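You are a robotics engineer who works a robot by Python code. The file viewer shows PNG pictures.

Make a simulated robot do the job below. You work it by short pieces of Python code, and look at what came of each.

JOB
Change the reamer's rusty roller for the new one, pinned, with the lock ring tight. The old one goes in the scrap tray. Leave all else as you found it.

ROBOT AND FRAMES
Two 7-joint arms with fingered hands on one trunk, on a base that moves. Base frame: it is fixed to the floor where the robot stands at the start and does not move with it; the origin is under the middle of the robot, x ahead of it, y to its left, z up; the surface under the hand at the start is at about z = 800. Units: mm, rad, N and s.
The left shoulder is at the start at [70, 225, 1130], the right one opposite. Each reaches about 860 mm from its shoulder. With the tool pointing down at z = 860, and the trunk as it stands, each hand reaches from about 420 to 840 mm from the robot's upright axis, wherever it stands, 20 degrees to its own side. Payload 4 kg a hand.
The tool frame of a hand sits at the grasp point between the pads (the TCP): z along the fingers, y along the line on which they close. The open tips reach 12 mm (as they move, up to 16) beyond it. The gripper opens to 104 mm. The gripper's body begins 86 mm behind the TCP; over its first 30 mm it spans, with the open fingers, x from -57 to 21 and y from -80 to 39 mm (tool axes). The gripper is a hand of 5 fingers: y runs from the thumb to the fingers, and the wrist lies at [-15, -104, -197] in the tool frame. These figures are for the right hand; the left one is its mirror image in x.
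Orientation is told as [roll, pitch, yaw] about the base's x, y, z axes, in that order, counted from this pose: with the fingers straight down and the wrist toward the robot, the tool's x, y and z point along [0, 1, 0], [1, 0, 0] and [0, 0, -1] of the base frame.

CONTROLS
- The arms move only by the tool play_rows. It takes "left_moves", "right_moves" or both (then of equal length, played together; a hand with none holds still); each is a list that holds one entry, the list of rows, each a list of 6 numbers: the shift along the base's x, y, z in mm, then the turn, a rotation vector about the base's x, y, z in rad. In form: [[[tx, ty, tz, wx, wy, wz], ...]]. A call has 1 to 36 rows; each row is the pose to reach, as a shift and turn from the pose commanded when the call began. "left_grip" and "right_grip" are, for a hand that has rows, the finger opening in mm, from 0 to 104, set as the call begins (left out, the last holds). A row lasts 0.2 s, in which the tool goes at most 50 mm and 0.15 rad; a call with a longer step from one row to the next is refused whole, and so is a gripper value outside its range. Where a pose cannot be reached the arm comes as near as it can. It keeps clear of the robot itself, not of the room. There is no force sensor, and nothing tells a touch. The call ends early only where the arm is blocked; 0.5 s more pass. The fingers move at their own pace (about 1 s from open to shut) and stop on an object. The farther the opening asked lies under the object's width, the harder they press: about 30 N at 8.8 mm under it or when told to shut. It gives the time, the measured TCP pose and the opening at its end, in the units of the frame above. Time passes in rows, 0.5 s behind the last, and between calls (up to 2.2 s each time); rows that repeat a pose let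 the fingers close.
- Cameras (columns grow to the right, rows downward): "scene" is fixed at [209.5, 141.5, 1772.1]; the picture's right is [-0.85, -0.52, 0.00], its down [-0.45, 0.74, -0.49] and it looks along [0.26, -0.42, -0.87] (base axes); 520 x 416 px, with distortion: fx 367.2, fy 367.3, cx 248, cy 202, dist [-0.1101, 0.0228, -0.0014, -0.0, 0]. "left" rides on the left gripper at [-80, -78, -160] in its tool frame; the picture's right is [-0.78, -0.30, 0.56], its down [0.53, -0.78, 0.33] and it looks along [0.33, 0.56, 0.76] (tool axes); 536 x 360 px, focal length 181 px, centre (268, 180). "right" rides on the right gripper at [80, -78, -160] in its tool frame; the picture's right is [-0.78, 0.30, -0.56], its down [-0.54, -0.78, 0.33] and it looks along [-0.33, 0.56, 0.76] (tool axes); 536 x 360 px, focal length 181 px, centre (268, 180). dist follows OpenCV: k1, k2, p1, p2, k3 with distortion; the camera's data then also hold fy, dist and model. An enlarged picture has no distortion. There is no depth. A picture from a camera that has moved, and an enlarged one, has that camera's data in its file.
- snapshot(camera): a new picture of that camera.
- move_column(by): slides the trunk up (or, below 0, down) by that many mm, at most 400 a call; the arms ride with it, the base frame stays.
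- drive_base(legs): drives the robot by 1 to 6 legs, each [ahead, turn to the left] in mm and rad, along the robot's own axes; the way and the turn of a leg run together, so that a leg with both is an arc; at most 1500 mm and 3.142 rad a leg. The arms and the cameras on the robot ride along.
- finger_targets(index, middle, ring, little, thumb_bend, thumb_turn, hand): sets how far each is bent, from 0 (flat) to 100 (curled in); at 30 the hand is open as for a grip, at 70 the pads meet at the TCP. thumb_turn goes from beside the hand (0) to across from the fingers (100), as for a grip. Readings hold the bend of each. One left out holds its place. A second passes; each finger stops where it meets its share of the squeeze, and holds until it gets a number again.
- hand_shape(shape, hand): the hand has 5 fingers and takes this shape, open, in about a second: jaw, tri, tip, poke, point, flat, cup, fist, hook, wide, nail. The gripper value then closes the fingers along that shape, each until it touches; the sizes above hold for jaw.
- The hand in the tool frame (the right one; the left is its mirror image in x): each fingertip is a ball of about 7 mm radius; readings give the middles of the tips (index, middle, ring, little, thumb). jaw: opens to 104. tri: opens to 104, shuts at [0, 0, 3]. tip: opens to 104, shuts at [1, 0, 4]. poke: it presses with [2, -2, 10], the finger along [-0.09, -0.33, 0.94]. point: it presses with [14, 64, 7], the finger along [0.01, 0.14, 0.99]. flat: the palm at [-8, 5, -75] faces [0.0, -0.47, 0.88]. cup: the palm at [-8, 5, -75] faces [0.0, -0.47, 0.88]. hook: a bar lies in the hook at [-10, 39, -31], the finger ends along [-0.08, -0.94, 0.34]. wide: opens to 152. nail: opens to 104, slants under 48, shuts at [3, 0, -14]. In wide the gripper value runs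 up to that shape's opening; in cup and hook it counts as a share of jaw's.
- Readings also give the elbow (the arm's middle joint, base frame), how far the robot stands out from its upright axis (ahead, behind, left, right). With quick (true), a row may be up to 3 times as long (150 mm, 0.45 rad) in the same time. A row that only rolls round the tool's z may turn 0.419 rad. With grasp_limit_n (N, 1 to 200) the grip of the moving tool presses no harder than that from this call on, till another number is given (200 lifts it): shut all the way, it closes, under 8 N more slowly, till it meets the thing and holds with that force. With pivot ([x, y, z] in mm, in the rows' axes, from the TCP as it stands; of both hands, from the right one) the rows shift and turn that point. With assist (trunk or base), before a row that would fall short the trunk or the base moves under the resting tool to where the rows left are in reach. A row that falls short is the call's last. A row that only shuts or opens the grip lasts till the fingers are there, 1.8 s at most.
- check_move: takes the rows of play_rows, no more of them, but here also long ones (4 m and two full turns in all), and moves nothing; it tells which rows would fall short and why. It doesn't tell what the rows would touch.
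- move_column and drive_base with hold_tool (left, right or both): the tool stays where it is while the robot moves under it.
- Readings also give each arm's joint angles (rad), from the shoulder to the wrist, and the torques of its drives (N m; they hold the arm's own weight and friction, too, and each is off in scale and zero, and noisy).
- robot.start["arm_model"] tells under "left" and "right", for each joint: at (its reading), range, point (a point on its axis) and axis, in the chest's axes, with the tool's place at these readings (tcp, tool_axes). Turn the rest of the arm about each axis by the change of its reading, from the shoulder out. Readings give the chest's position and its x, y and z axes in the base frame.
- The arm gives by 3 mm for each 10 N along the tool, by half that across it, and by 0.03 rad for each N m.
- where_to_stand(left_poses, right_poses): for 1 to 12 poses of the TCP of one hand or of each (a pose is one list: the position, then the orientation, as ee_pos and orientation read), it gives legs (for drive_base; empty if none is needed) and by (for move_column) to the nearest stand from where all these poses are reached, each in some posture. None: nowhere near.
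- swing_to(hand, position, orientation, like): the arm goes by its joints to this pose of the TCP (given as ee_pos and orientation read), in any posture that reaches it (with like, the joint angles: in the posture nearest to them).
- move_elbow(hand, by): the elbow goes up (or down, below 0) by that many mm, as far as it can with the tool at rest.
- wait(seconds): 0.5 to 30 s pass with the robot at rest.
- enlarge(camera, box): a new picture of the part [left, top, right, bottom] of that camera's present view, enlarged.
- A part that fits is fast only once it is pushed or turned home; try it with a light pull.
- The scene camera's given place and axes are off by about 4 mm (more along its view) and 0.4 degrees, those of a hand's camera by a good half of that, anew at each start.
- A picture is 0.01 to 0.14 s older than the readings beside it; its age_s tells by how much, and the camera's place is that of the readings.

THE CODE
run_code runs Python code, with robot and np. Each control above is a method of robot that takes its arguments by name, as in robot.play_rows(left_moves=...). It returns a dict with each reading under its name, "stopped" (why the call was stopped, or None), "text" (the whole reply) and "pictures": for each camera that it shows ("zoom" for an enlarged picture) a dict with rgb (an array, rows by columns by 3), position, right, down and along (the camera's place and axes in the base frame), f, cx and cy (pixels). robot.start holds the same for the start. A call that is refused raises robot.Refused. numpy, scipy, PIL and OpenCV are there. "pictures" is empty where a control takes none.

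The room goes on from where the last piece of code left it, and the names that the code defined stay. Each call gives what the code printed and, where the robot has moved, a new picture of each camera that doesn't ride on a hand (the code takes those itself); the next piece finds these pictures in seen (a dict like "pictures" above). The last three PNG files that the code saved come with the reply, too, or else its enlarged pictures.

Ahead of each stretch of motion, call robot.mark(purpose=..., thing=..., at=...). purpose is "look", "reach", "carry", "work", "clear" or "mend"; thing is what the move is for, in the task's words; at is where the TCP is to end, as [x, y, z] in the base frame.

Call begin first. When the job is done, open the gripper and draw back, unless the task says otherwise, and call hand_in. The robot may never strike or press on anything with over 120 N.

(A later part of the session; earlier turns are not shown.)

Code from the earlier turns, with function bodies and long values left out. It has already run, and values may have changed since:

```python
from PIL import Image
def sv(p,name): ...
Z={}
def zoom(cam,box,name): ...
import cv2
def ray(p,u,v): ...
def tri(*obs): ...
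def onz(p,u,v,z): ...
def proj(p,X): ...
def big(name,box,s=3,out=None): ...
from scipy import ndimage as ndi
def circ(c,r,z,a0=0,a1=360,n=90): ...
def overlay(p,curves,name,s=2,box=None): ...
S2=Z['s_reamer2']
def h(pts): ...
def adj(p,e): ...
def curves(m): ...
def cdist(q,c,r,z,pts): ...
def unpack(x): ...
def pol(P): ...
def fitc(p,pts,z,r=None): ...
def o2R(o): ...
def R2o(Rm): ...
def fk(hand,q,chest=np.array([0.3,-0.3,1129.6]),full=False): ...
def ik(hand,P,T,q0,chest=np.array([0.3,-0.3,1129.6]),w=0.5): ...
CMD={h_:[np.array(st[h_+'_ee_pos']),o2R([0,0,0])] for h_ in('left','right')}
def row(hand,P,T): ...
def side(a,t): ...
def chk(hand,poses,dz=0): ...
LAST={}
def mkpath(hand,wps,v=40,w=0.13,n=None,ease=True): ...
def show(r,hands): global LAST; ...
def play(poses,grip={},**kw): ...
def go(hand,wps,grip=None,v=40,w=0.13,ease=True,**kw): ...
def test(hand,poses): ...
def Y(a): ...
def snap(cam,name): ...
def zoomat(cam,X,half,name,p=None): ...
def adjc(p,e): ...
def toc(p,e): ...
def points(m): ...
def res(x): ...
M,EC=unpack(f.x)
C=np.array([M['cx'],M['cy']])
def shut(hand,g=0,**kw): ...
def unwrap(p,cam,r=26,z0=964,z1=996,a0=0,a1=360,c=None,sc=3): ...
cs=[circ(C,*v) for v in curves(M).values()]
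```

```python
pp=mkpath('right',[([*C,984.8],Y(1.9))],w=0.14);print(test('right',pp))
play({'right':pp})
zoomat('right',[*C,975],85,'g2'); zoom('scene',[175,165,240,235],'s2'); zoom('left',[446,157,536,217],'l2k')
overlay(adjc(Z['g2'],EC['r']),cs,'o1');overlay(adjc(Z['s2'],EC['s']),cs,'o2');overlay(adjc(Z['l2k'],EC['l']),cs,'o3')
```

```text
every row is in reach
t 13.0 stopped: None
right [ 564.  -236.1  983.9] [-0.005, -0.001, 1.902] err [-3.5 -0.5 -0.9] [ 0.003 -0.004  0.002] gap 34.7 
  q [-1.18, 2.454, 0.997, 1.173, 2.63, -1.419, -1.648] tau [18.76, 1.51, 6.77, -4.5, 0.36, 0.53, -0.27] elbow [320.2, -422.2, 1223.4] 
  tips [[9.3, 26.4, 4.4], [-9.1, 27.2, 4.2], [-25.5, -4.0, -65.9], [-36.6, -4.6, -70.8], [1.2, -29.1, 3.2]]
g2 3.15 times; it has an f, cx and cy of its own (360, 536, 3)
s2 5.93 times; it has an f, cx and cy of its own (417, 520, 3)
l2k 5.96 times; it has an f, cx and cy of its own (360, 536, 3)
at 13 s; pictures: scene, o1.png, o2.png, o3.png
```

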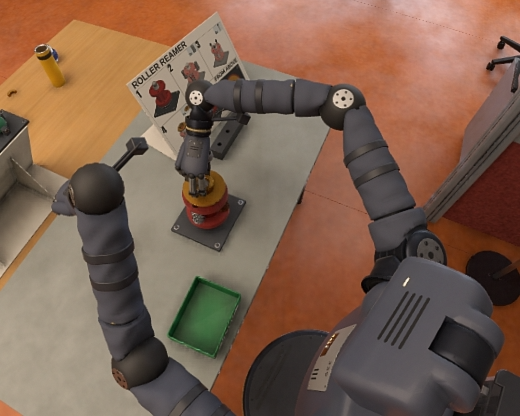

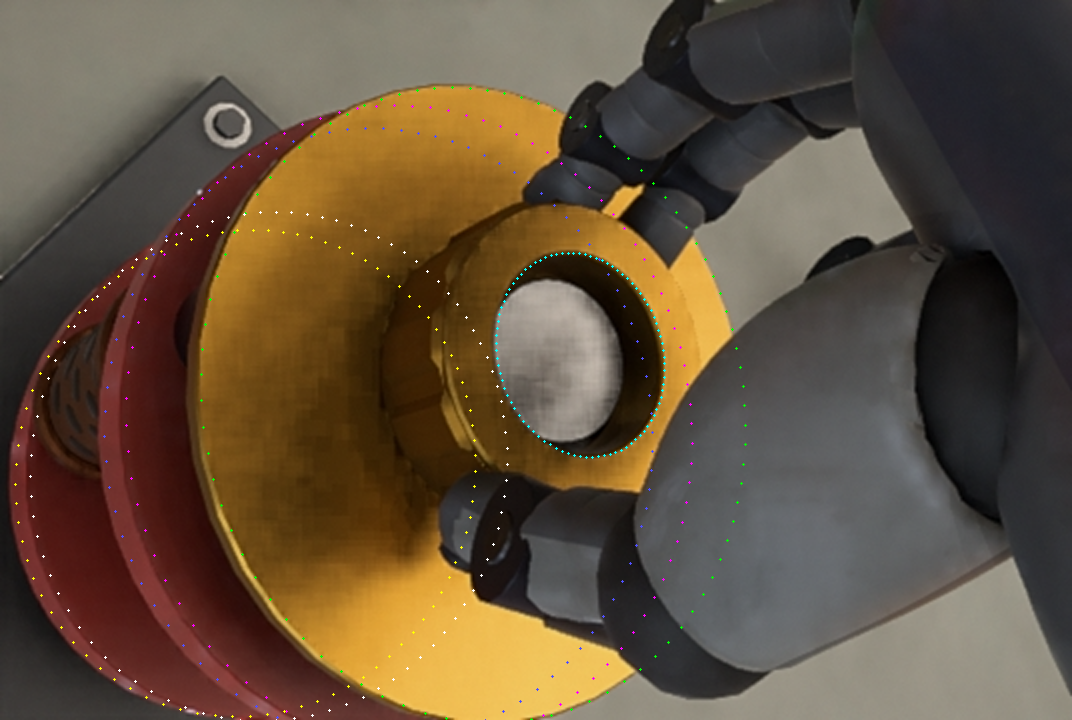

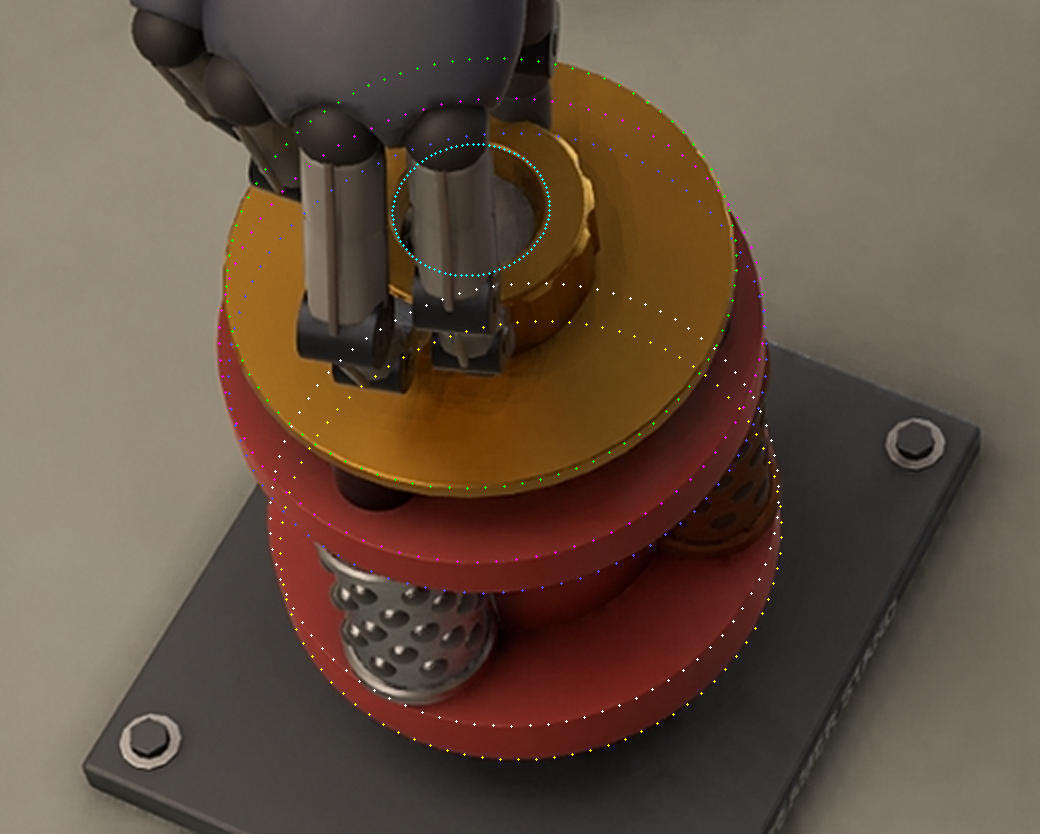

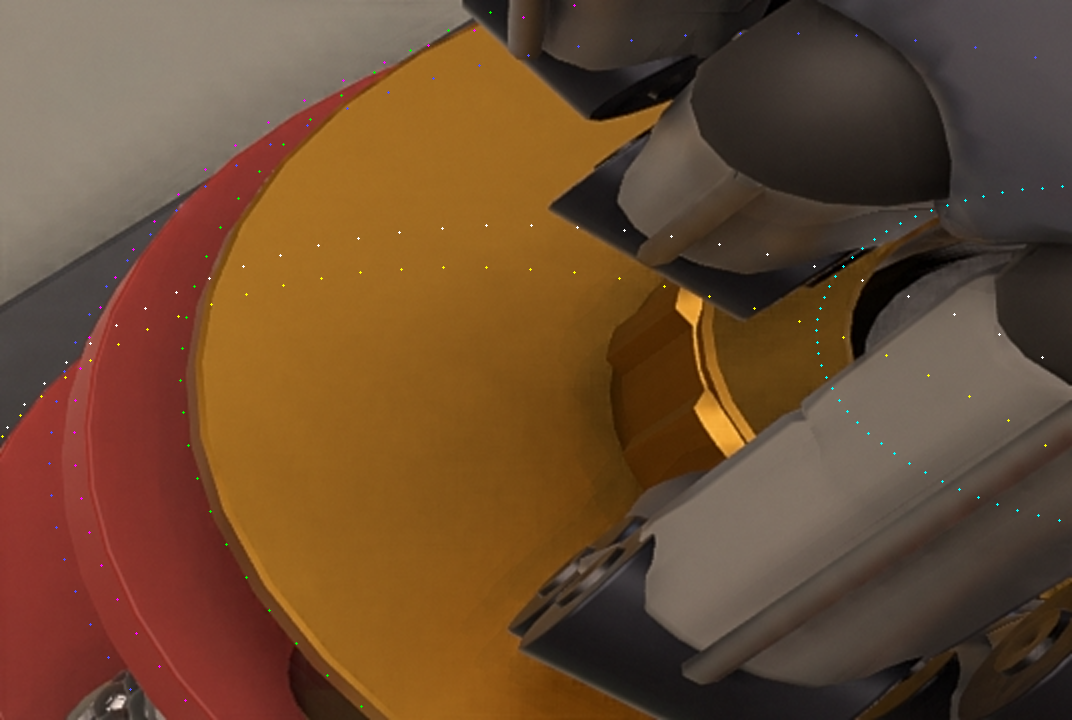

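```python
def edge_v(p,cols):
    im=np.asarray(p['rgb']).astype(float);g=im[...,1]/(im[...,0]+5);out=[]
    for u in cols:
        col=ndi.gaussian_filter1d(g[:,u-1:u+2].mean(1),0.8)[195:275]
        idx=np.where(col>0.45)[0];i=idx.max();out.append(195+i+(col[i]-0.45)/(col[i]-col[i+1]))
    return np.array(out)
cols=list(range(225,262,4));E0=edge_v(Z['s_reamer2'],cols)
Sa=adjc(S2,EC['s']);Pn=onz(Sa,240,249,964);dv=(proj(Sa,Pn+[0,0,1])-proj(Sa,Pn))[1]
def ringrise(name='sr'):
    p=zoom('scene',[175,165,240,235],name);d=(edge_v(p,cols)-E0)/dv;print('ring rise',np.median(d).round(2),d.round(1));return np.median(d)
print(dv,(edge_v(Z['s2'],cols)-E0)/dv)
def roll_rows(hand,a0,a1,P,step=0.3):
    n=int(np.ceil(abs(a1-a0)/step))+1;wt=np.ones(n);wt[0]=wt[-1]=.5
    return [(np.array(P,float),Y(a0+(a1-a0)*u)) for u in np.cumsum(wt)/wt.sum()]
def hold(hand):return [(CMD[hand][0].copy(),CMD[hand][1].copy())]
robot.mark(purpose='work',thing='lock ring',at=[567.5,-235.6,985])
play({'right':hold('right')+roll_rows('right',1.9,-1.1,CMD['right'][0])},{'right':72})
ringrise()
zoomat('right',[*C,975],85,'g3');overlay(adjc(Z['g3'],EC['r']),cs,'o1')
```

```text
-1.1510585741382044 [1.35403929 1.20629054 1.28327572 1.32480135 1.53558852 1.49398964
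 1.37068653 1.37807963 1.54069882 1.43747509]
t 17.0 stopped: None
right [ 567.6 -236.1  985.5] [0.005, -0.002, -1.103] err [ 0.1 -0.5  0.7] [ 0.    -0.005 -0.003] gap 70.3 
  q [-1.075, 2.559, 1.061, 1.733, 1.4, -1.649, 2.149] tau [15.45, 1.54, 5.63, -2.76, -0.64, -0.36, -0.09] elbow [322.4, -392.8, 1258.2] 
  tips [[9.6, 43.1, 4.3], [-9.0, 43.1, 4.7], [-24.6, -7.8, -54.8], [-35.6, -9.6, -62.0], [0.5, -43.9, 3.1]]
sr 5.93 times; it has an f, cx and cy of its own (417, 520, 3)
ring rise 1.39 [1.4 1.2 1.3 1.3 1.5 1.4 1.3 1.4 1.5 1.4]
g3 3.15 times; it has an f, cx and cy of its own (360, 536, 3)
at 17 s; pictures: scene, sr.png, g3.png, o1.png
```

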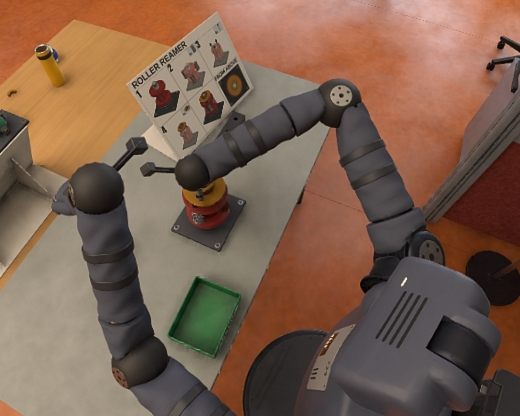

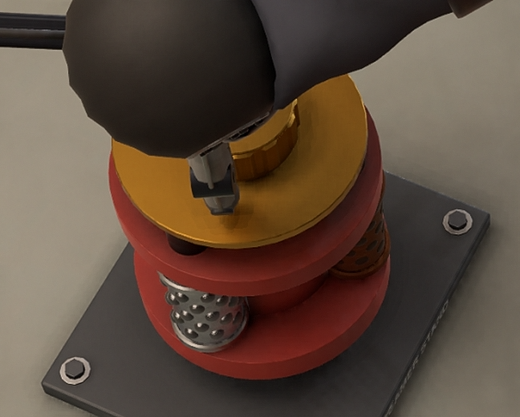

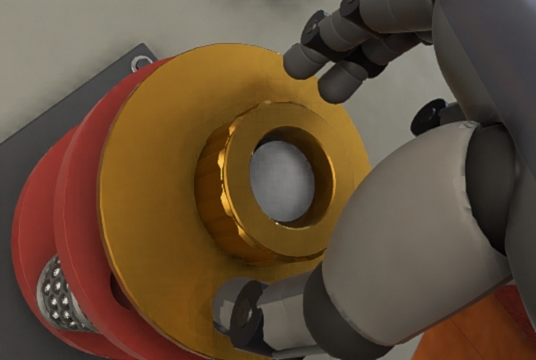

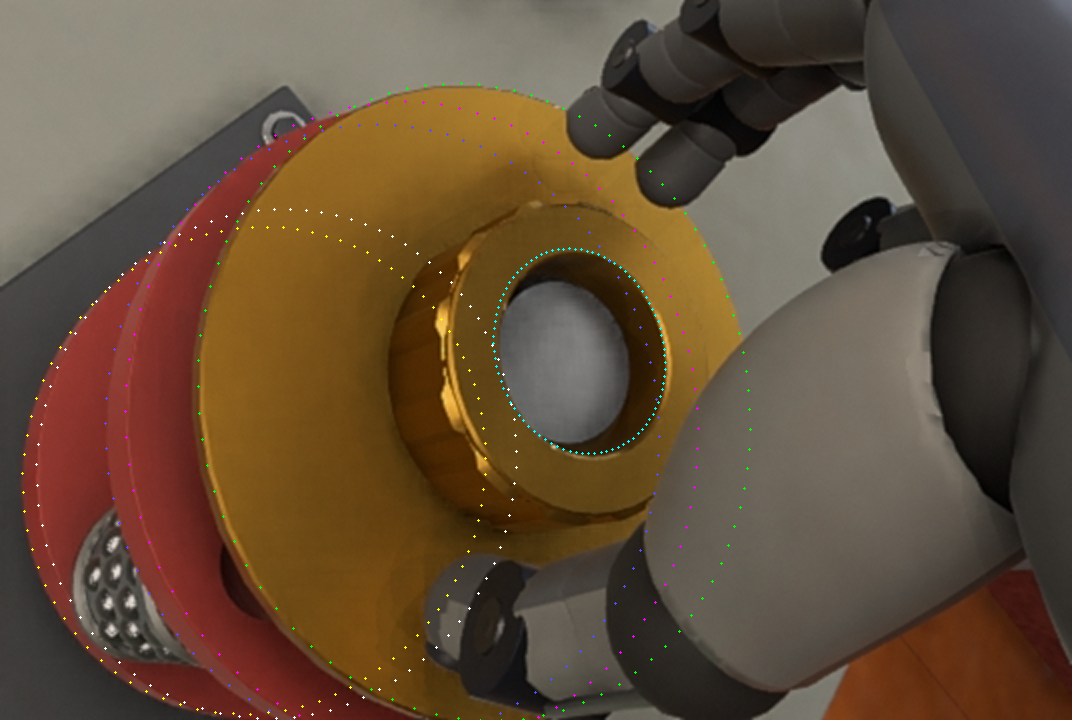

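```python
def stroke(a0,a1,z0,z1,w=0.14,grip=0):
    n=int(np.ceil(abs(a1-a0)/w))+1;wt=np.ones(n);wt[0]=wt[-1]=.5
    pp=hold('right')+[(np.array([*C,z0+(z1-z0)*u]),Y(a0+(a1-a0)*u)) for u in np.cumsum(wt)/wt.sum()]
    return play({'right':pp},{'right':grip})
stroke(-1.1,1.9,984.8,988.8)
ringrise()
zoomat('right',[*C,975],85,'g4')
```

```text
t 23.3 stopped: None
right [ 566.4 -233.7  986.8] [-0.003, -0.005, 1.899] err [-1.1  1.9 -2. ] [ 0.006 -0.001 -0.001] gap 34.2 
  q [-1.162, 2.461, 0.977, 1.166, 2.651, -1.424, -1.648] tau [18.83, 0.9, 6.54, -4.8, 0.22, 0.01, -0.18] elbow [319.1, -420.6, 1223.8] 
  tips [[9.4, 26.7, 4.5], [-7.9, 27.3, 4.7], [-25.4, -4.4, -65.1], [-36.8, -4.6, -70.2], [-1.7, -30.1, 2.5]]
sr 5.93 times; it has an f, cx and cy of its own (417, 520, 3)
ring rise 2.71 [2.6 2.7 2.7 2.7 2.9 2.8 2.8 2.7 2.7 2.8]
g4 3.15 times; it has an f, cx and cy of its own (360, 536, 3)
at 23 s; pictures: scene, sr.png, g4.png
```

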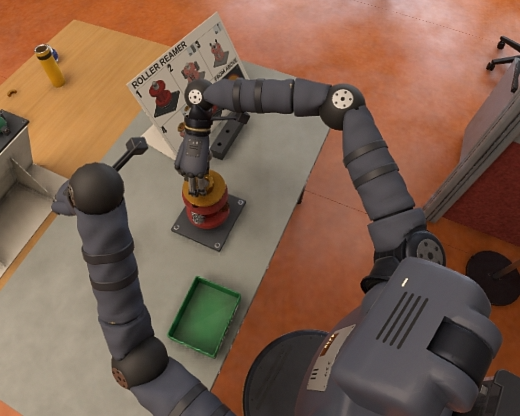

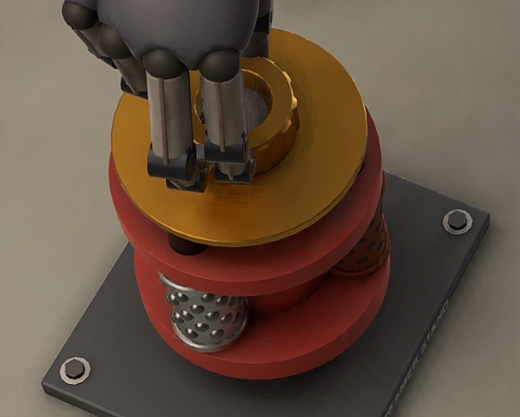

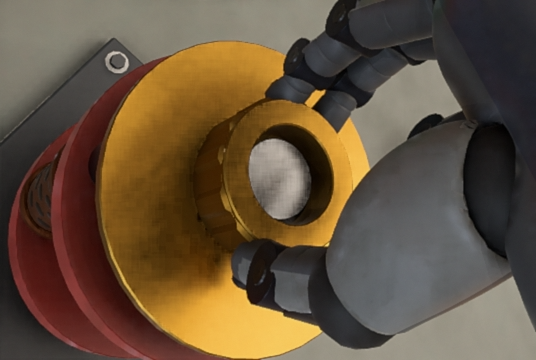

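```python
def back(a0,a1,z,g=72):
    s=np.sign(a1-a0);P=np.array([*C,z])
    n=int(np.ceil(abs(a1-a0-s*0.12)/0.32));wt=np.ones(n+1);wt[-1]=.5
    pp=hold('right')+[(P,Y(a0+s*0.12))]+[(P,Y(a0+s*0.12+(a1-a0-s*0.12)*u)) for u in np.cumsum(wt)/wt.sum()]
    return play({'right':pp},{'right':g})
back(1.9,-1.1,986.0)
stroke(-1.1,1.9,986.0,991.5)
ringrise()
```

```text
t 27.4 stopped: None
right [ 566.4 -236.   985.2] [-0.001, -0.001, -1.098] err [-1.1 -0.4 -0.8] [-0.001  0.     0.002] gap 72.5 
  q [-1.07, 2.56, 1.054, 1.733, 1.407, -1.644, 2.145] tau [15.8, 0.35, 5.66, -2.64, -0.85, -0.56, -0.06] elbow [327.0, -391.9, 1258.1] 
  tips [[9.0, 43.4, 4.0], [-7.6, 43.2, 3.7], [-25.5, -6.8, -55.3], [-35.9, -8.0, -62.1], [-0.3, -45.2, 2.2]]
t 33.8 stopped: None
right [ 566.6 -235.   987.1] [-0.005, -0.008, 1.896] err [-0.9  0.6 -4.4] [ 0.009 -0.002 -0.004] gap 34.8 
  q [-1.185, 2.45, 1.018, 1.164, 2.625, -1.431, -1.635] tau [21.99, 0.14, 7.86, -5.57, 0.52, 0.27, -0.23] elbow [317.8, -424.7, 1218.1] 
  tips [[10.5, 27.6, 4.0], [-9.5, 26.5, 3.8], [-25.9, -5.1, -64.3], [-37.8, -4.5, -70.1], [-1.9, -29.4, 3.2]]
sr 5.93 times; it has an f, cx and cy of its own (417, 520, 3)
ring rise 4.12 [4.2 4.1 4.1 4.  4.1 4.  4.2 4.2 4.4 4.3]
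at 34 s; pictures: scene, sr.png
```

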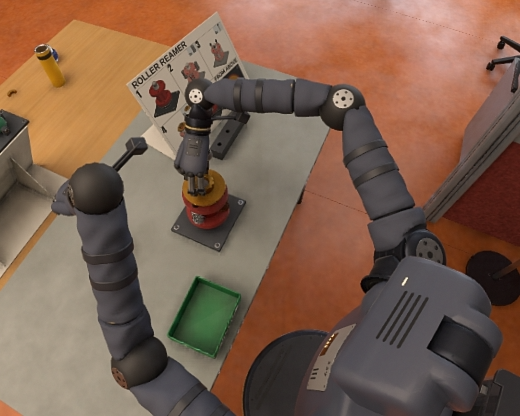

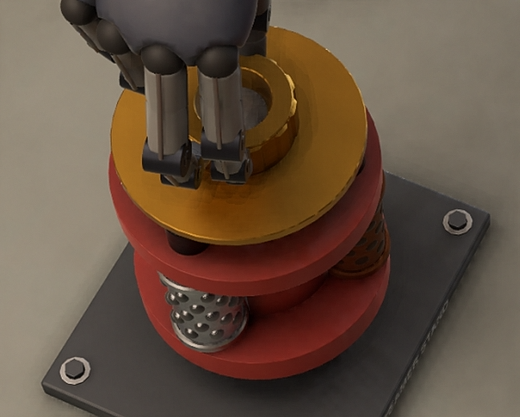

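```python
back(1.9,-1.1,987.3)
stroke(-1.1,1.9,987.3,992.8)
ringrise()
```

```text
t 37.8 stopped: None
right [ 566.2 -237.6  988.3] [0.004, -0.005, -1.105] err [-1.3 -2.   1. ] [-0.003 -0.006 -0.005] gap 70.0 
  q [-1.066, 2.564, 1.052, 1.731, 1.407, -1.649, 2.152] tau [15.98, 1.43, 5.7, -2.45, -0.7, -0.38, -0.14] elbow [323.9, -390.6, 1262.3] 
  tips [[9.2, 42.7, 3.8], [-9.7, 42.8, 4.8], [-25.9, -7.6, -56.0], [-36.3, -9.1, -62.3], [-0.4, -43.6, 3.5]]
t 43.8 stopped: None
right [ 565.7 -234.7  989.6] [-0.007, -0.003, 1.901] err [-1.8  0.9 -3.2] [ 0.005 -0.006  0.001] gap 35.5 
  q [-1.161, 2.456, 0.993, 1.169, 2.637, -1.431, -1.639] tau [22.03, 0.97, 8.02, -5.96, 0.26, 0.88, -0.3] elbow [320.0, -417.6, 1221.2] 
  tips [[8.4, 27.6, 3.6], [-8.5, 28.2, 4.3], [-24.6, -4.9, -64.9], [-36.6, -6.5, -70.2], [0.2, -28.8, 3.7]]
sr 5.93 times; it has an f, cx and cy of its own (417, 520, 3)
ring rise 5.59 [5.5 5.5 5.5 5.6 5.8 5.4 5.7 5.6 5.9 5.9]
at 44 s; pictures: scene, sr.png
```

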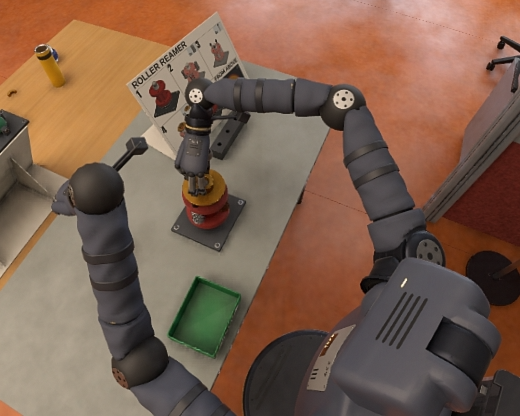

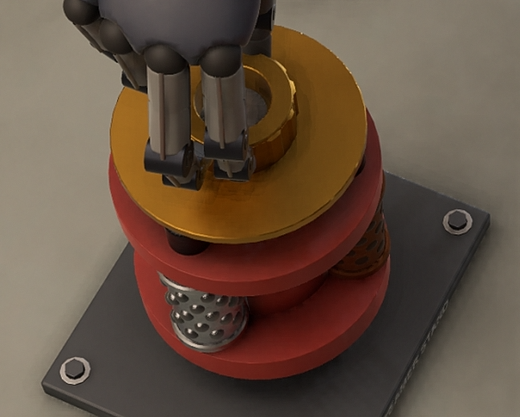

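```python
back(1.9,-1.1,988.7)
stroke(-1.1,1.9,988.7,994.3)
ringrise()
```

```text
t 48.0 stopped: None
right [ 566.7 -235.   988.7] [0.003, -0.003, -1.104] err [-0.8  0.6  0. ] [-0.001 -0.004 -0.004] gap 73.4 
  q [-1.072, 2.56, 1.065, 1.731, 1.403, -1.656, 2.149] tau [15.63, 0.96, 6.15, -2.13, -0.84, -0.53, -0.12] elbow [325.8, -389.1, 1256.9] 
  tips [[8.7, 43.1, 4.0], [-9.4, 44.9, 3.7], [-24.8, -7.1, -56.0], [-36.1, -8.4, -61.8], [-0.2, -44.9, 3.2]]
t 54.2 stopped: None
right [ 565.4 -234.4  992.4] [0.0, -0.004, 1.906] err [-2.1  1.2 -1.9] [0.004 0.001 0.006] gap 34.2 
  q [-1.183, 2.454, 1.021, 1.157, 2.621, -1.445, -1.635] tau [21.04, 0.28, 7.31, -5.73, 0.22, 0.6, -0.25] elbow [318.8, -421.1, 1222.4] 
  tips [[10.3, 25.8, 4.4], [-9.4, 26.9, 3.7], [-24.8, -4.3, -65.7], [-36.6, -5.3, -70.7], [1.7, -29.1, 2.7]]
sr 5.93 times; it has an f, cx and cy of its own (417, 520, 3)
ring rise 7.07 [6.9 7.  6.9 6.9 7.2 7.  7.2 7.1 7.4 7.3]
at 54 s; pictures: scene, sr.png
```

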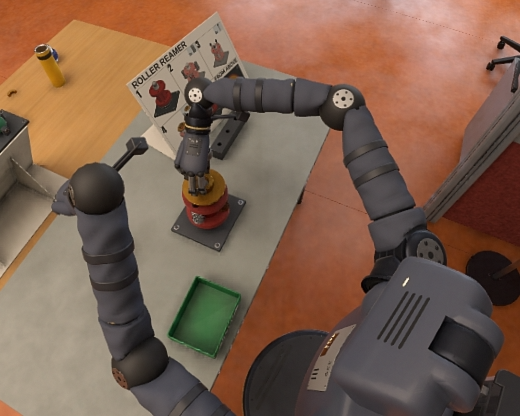

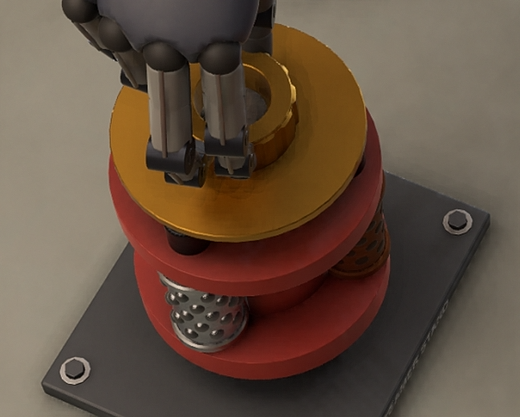

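```python
back(1.9,-1.1,990.1)
stroke(-1.1,1.9,990.1,996.5)
ringrise()
zoomat('right',[*C,982],85,'g5')
```

```text
t 58.2 stopped: None
right [ 567.  -235.9  990.2] [0.004, -0.004, -1.105] err [-0.5 -0.3  0.1] [-0.002 -0.005 -0.005] gap 70.8 
  q [-1.066, 2.562, 1.061, 1.728, 1.407, -1.655, 2.145] tau [15.77, 1.28, 5.74, -2.83, -0.65, -0.37, -0.1] elbow [324.5, -390.4, 1257.2] 
  tips [[7.4, 43.7, 4.3], [-8.0, 42.8, 3.5], [-25.6, -6.8, -54.7], [-35.9, -8.1, -62.0], [0.2, -44.3, 3.9]]
t 64.9 stopped: None
right [ 566.2 -233.7  991.6] [-0.003, -0.008, 1.906] err [-1.3  1.9 -4.9] [ 0.009 -0.     0.006] gap 34.7 
  q [-1.175, 2.452, 1.019, 1.161, 2.628, -1.447, -1.634] tau [20.86, 0.15, 7.54, -5.74, 0.1, 0.1, -0.2] elbow [321.0, -421.6, 1221.4] 
  tips [[8.4, 26.5, 3.6], [-8.4, 27.5, 4.0], [-25.9, -5.3, -65.8], [-37.1, -5.1, -70.9], [-0.7, -29.4, 3.1]]
sr 5.93 times; it has an f, cx and cy of its own (417, 520, 3)
ring rise 8.52 [8.3 8.5 8.5 8.5 8.4 8.4 8.5 8.2 8.7 8.7]
g5 3.15 times; it has an f, cx and cy of its own (360, 536, 3)
at 65 s; pictures: scene, sr.png, g5.png
```

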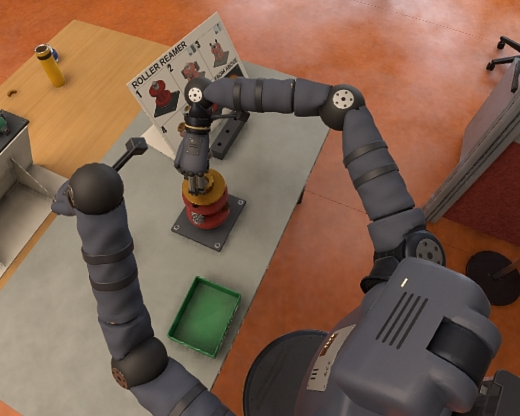

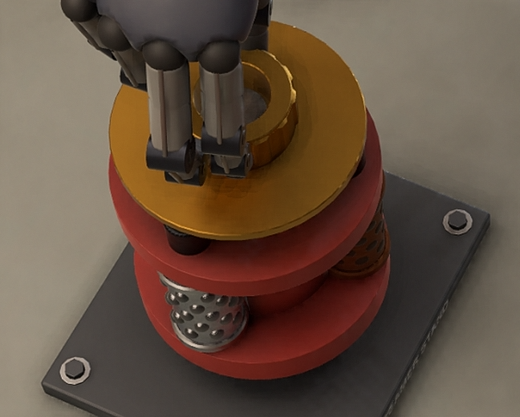

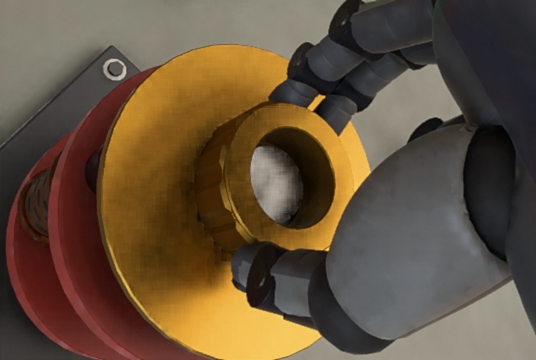

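```python
back(1.9,-1.1,991.5)
stroke(-1.1,1.9,991.5,997.8)
ringrise()
zoomat('right',[*C,982],85,'g5')
```

```text
t 69.0 stopped: None
right [ 567.3 -236.2  990.1] [-0.003, -0.001, -1.104] err [-0.2 -0.6 -1.4] [-0.002  0.002 -0.004] gap 73.6 
  q [-1.061, 2.566, 1.054, 1.726, 1.414, -1.651, 2.14] tau [15.97, 1.41, 5.71, -2.81, -0.69, -0.39, -0.12] elbow [322.9, -391.3, 1263.3] 
  tips [[7.7, 43.4, 3.3], [-8.3, 43.4, 3.8], [-25.7, -6.3, -55.4], [-37.1, -8.1, -61.9], [0.2, -45.1, 2.7]]
t 75.5 stopped: None
right [ 567.3 -234.2  994.7] [-0.005, -0.001, 1.904] err [-0.2  1.4 -3.1] [ 0.003 -0.004  0.004] gap 34.0 
  q [-1.185, 2.449, 1.042, 1.164, 2.604, -1.447, -1.623] tau [22.49, 0.3, 8.56, -6.28, 0.33, 0.33, -0.24] elbow [319.3, -424.4, 1222.1] 
  tips [[11.3, 27.7, 4.7], [-9.6, 27.4, 3.8], [-25.0, -4.5, -65.5], [-36.6, -6.0, -71.1], [0.1, -29.9, 3.2]]
sr 5.93 times; it has an f, cx and cy of its own (417, 520, 3)
ring rise 9.92 [ 9.5  9.8  9.9  9.9 10.   9.7 10.  10.  10.3 10.3]
g5 3.13 times; it has an f, cx and cy of its own (360, 536, 3)
at 75 s; pictures: scene, sr.png, g5.png
```

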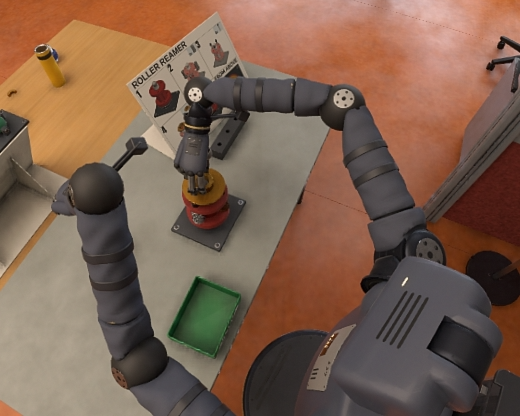

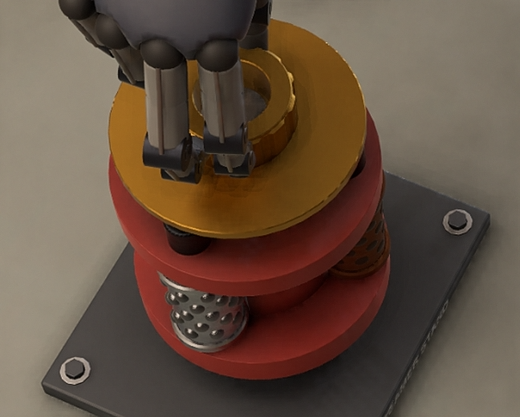

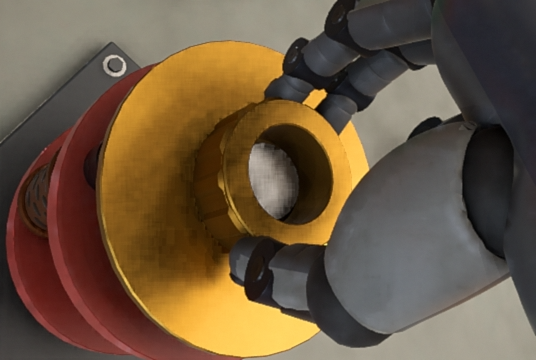

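```python
rise=9.92;nst=7
for i in range(2):
    back(1.9,-1.1,983+rise)
    stroke(-1.1,1.9,983+rise,983+rise+6.3);nst+=1
    r2=ringrise();d=r2-rise;rise=r2
    if abs(d-1.42)>0.35 or LAST['stopped']:break
zoomat('right',[*C,986],85,'g5');print(nst)
```

```text
t 79.5 stopped: None
right [ 567.2 -236.1  993.5] [0.004, 0.004, -1.103] err [-0.3 -0.5  0.6] [ 0.005 -0.002 -0.003] gap 71.8 
  q [-1.061, 2.559, 1.065, 1.724, 1.414, -1.655, 2.135] tau [15.28, 1.3, 5.65, -2.76, -0.67, -0.37, -0.12] elbow [324.1, -391.1, 1261.7] 
  tips [[9.1, 42.8, 3.9], [-8.6, 44.3, 3.8], [-24.4, -6.5, -55.3], [-36.5, -9.2, -62.3], [0.0, -44.7, 3.9]]
t 86.0 stopped: None
right [ 565.4 -235.1  994.2] [0.001, -0.006, 1.902] err [-2.1  0.5 -5. ] [0.005 0.003 0.002] gap 35.2 
  q [-1.161, 2.456, 1.005, 1.161, 2.635, -1.449, -1.632] tau [21.94, 0.34, 8.61, -5.85, 0.51, 0.49, -0.21] elbow [314.8, -422.6, 1224.2] 
  tips [[10.0, 27.0, 3.6], [-10.4, 27.8, 4.0], [-24.3, -3.9, -65.0], [-37.2, -5.8, -70.4], [0.0, -29.3, 3.0]]
sr 5.93 times; it has an f, cx and cy of its own (417, 520, 3)
ring rise 11.5 [10.9 11.3 11.4 11.6 11.5 11.2 11.5 11.6 12.1 11.9]
t 90.1 stopped: None
right [ 566.7 -235.8  993.3] [-0.001, -0.004, -1.099] err [-0.8 -0.2 -1.2] [-0.004 -0.001  0.001] gap 72.2 
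  q [-1.051, 2.566, 1.054, 1.728, 1.419, -1.655, 2.136] tau [15.88, 1.42, 5.62, -2.7, -0.66, -0.37, -0.12] elbow [324.2, -387.5, 1263.6] 
  tips [[8.2, 43.3, 3.9], [-9.2, 42.7, 4.6], [-24.8, -7.6, -54.7], [-36.2, -8.1, -62.1], [-0.3, -44.0, 3.1]]
t 96.6 stopped: None
right [ 566.7 -235.1  997. ] [0.0, -0.001, 1.903] err [-0.8  0.5 -3.8] [0.001 0.    0.003] gap 34.4 
  q [-1.169, 2.456, 1.03, 1.154, 2.616, -1.461, -1.621] tau [20.0, 0.74, 7.27, -4.71, 0.33, -0.08, -0.13] elbow [319.7, -418.9, 1223.5] 
  tips [[9.8, 25.5, 3.4], [-8.4, 26.5, 4.6], [-24.8, -4.2, -65.6], [-37.5, -5.1, -70.4], [-0.4, -29.9, 2.9]]
sr 5.93 times; it has an f, cx and cy of its own (417, 520, 3)
ring rise 16.33 [15.6 15.8 15.8 16.  16.4 16.3 16.5 16.4 17.1 16.9]
g5 3.15 times; it has an f, cx and cy of its own (360, 536, 3)
9
at 97 s; pictures: scene, sr.png, g5.png
```

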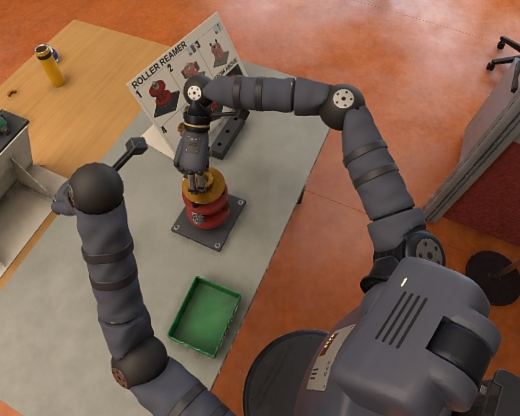

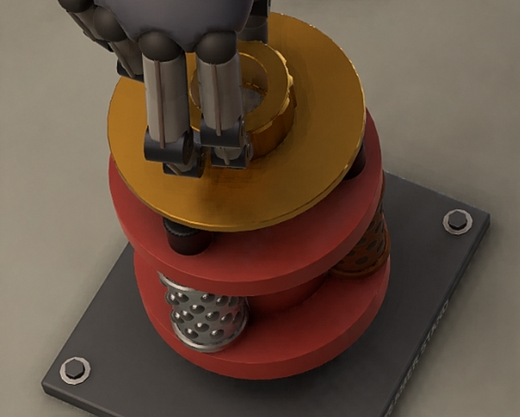

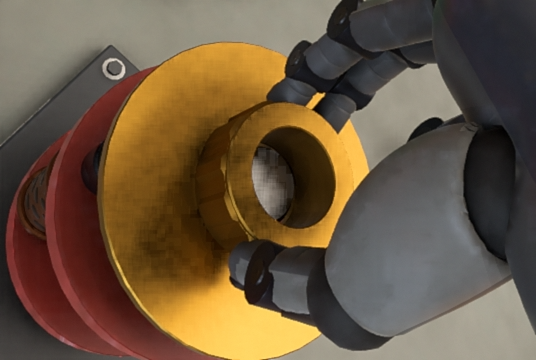

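```python
def ac(n,cam):return adjc(Z[n],EC[cam])
print('holder bottom',tri((ac('a1h','r'),109,235),(ac('r_card','r'),119,288)),tri((ac('a1h','r'),165,305),(ac('r_card','r'),126,271))[0])
print('plate corner bottom',tri((ac('s_reamer','s'),302,381),(ac('r_reamer','r'),98,247)))
print('plate corner top',tri((ac('s_reamer','s'),303,373),(ac('r_reamer','r'),93,238),(ac('l_reamer','l'),407,335),(ac('a1p','r'),291,341)))
print('card corner',tri((ac('r_card','r'),106,208),(Z['a1'],200,141)))
RP=np.array([M['rx'],M['ry']])
for n,cam in(('r_roller','r'),('l_roller','l')):
    overlay(ac(n,cam),[circ(RP,17,866.5),circ(RP,17,803),circ(RP,6,867.4)],'o'+cam)
robot.mark(purpose='carry',thing='lock ring',at=[560,-435,822])
pp=mkpath('right',[([*C,1022],Y(1.9)),([566,-300,1025],Y(1.4)),([562,-400,960],Y(0.7)),([560,-435,860],Y(0.2))],v=35);print(test('right',pp),len(pp))
```

```text
holder bottom (array([ 685.7, -437.9,  769.7]), [15.1, 15.1]) [ 652.8 -416.4  830.8]
plate corner bottom (array([ 478.6, -157.3,  805.5]), [0.7, 0.7])
plate corner top (array([ 479.4, -156.8,  816.8]), [2.3, 0.6, 1.3, 1.2])
card corner (array([ 752.1, -351.2,  805.1]), [0.4, 0.4])
every row is in reach 15
at 97 s; pictures: scene, or.png, ol.png
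```

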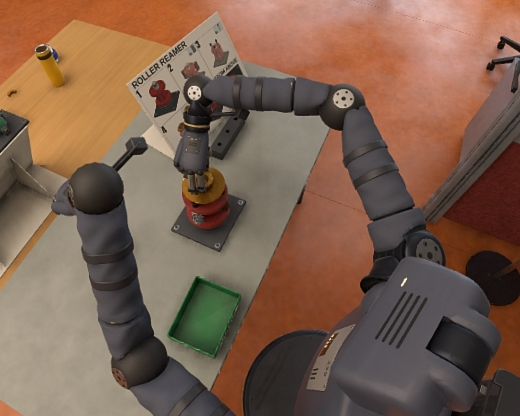

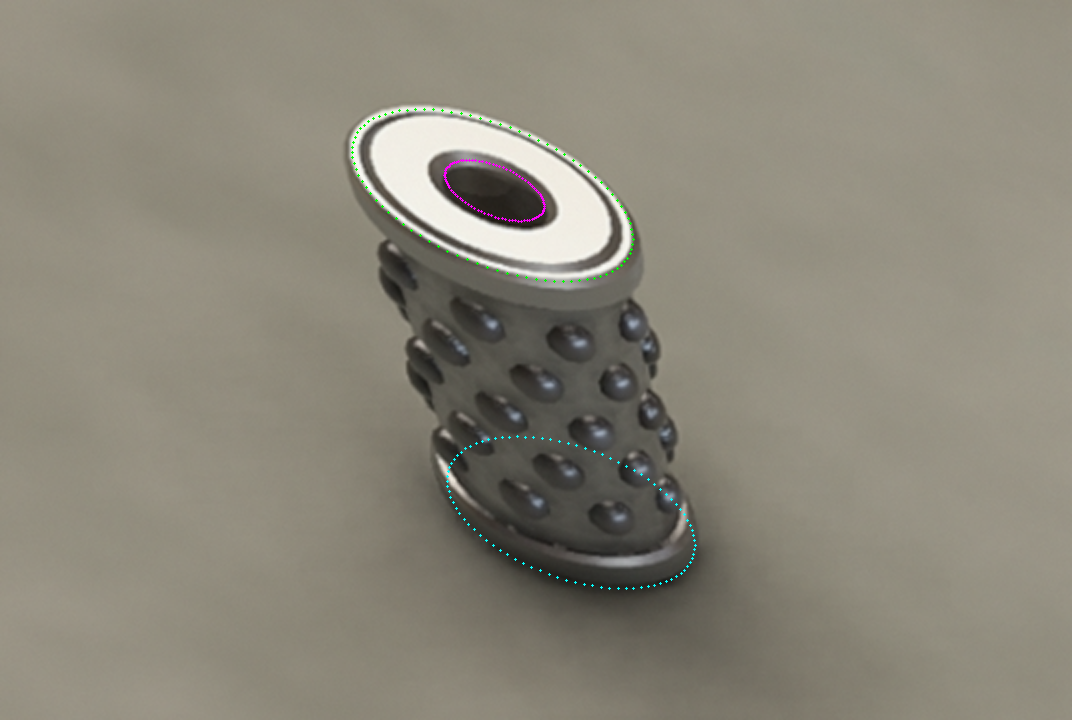

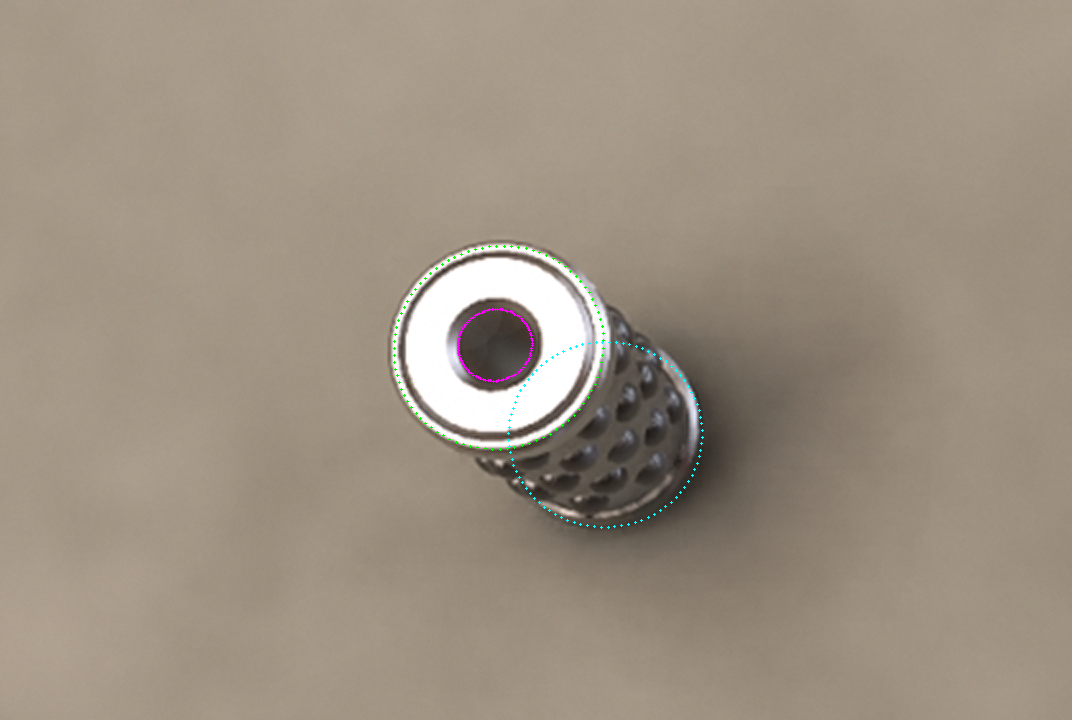

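```python
robot.mark(purpose='carry',thing='lock ring',at=[560,-435,824])
pp=mkpath('right',[([*C,1022],Y(1.9)),([566,-300,1025],Y(1.4)),([562,-405,960],Y(0.7)),([560,-435,865],Y(0.2))],v=35)
pp+=[(np.array([560,-435,z]),Y(0.2)) for z in(850,838,830,826,824)]
play({'right':pp})
zoomat('right',[560,-435,815],85,'p0'); zoom('scene',[175,165,240,235],'s3')
```

```text
t 100.9 stopped: None
right [ 561.1 -435.8  825.8] [0.0, 0.0, 0.206] err [ 1.1 -0.8  1.8] [0.    0.    0.006] gap 34.5 
  q [-0.941, 2.1, 0.288, 1.602, 1.894, -0.23, 0.059] tau [14.07, 6.35, 6.37, -2.46, -0.16, 0.79, -0.1] elbow [222.0, -508.1, 1215.4] 
  tips [[8.2, 26.4, 3.4], [-8.5, 25.8, 4.4], [-24.8, -4.2, -65.6], [-37.5, -5.1, -70.4], [1.8, -29.6, 2.4]]
p0 3.15 times; it has an f, cx and cy of its own (360, 536, 3)
s3 5.93 times; it has an f, cx and cy of its own (417, 520, 3)
at 101 s; pictures: scene, p0.png, s3.png
```

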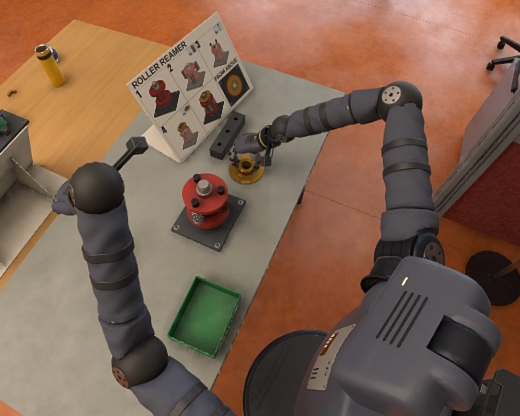

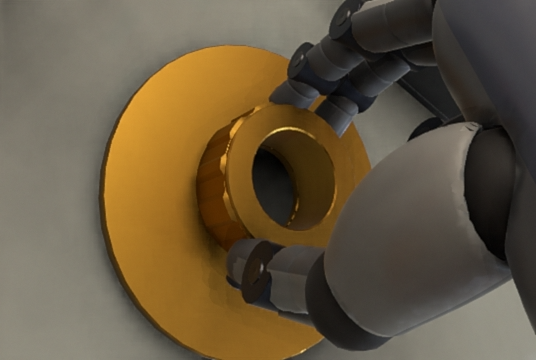

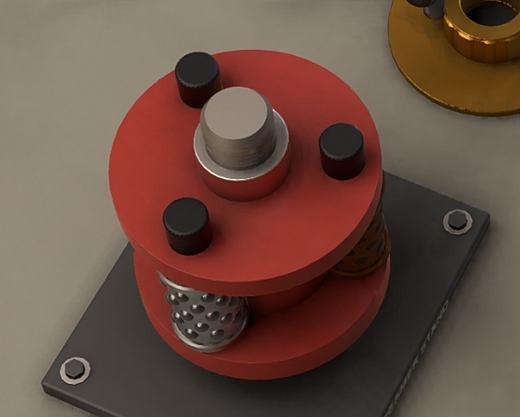

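```python
Sa=ac('s3','s')
heads=[onz(Sa,u,v,964)[:2] for u,v in[(341,143),(186,218),(197,71)]];print(heads,pol(np.array(heads)), 'centroid',np.mean(heads,0),'stud',onz(Sa,237,113,982))
big('s3',(90,30,410,300),3)
AZ=31.5;TI=28
Ts=side(AZ,TI);u_=np.array([np.cos(np.radians(AZ)),np.sin(np.radians(AZ)),0])
G=np.array([*(C-44*u_[:2]),897])
for dz in(110,140,170):
    print(dz,chk('right',[([540,-435,900+dz*0.5],Y(0.2)),([480,-380,930],side(50,55)),(G-70*u_+[0,0,10],Ts),(G,Ts),(G-50*u_,Ts),([440,-190,930],side(60,50)),([425,-40,900],side(100,85)),([415,10,830],side(110,95)),([450,0,900],side(100,85)),([600,-60,900],side(55,45)),([719,-10,838],side(45,TI)),([719,-10,880],side(45,TI)),([560,-90,920],side(50,TI)),([460,-170,910],side(50,TI)),(G-70*u_,Ts),(G,Ts)],dz))
    print('  L',chk('left',[([528,-259,1100],Y(-1.02)),([528,-259,957],Y(-1.02))],dz))
```

```text
[array([ 528.6, -255.7]), array([ 564.5, -189.5]), array([ 604.1, -254.1])] [[  43.8 -152.7]
 [  46.2   93.8]
 [  41.   -26.8]] centroid [ 565.73333333 -233.1       ] stud [ 568.1 -236.3  982. ]
110 right hand would fall short: row 3, 4, 5, 6, 7, 8, 9, 10, 11, 12, 13, 14, 15, 16 (row 3: joint 1 at its end (1 is at the shoulder); short by 34.0 mm and 0.209 rad; another posture of the arm reaches the last pose; with assist the 
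  L every row is in reach
140 right hand would fall short: row 3, 4, 5, 6, 7, 8, 9, 10, 11, 12, 13, 14, 15, 16 (row 3: joint 1 at its end (1 is at the shoulder); short by 52.0 mm and 0.349 rad; another posture of the arm reaches the last pose; with assist the 
  L every row is in reach
170 right hand would fall short: row 3, 4, 5, 6, 7, 8, 9, 10, 11, 12, 13, 14, 15, 16 (row 3: joint 1 at its end (1 is at the shoulder); short by 75.0 mm and 0.489 rad; another posture of the arm reaches the last pose; with assist the 
  L every row is in reach
at 101 s; pictures: scene, s3_big.png
```

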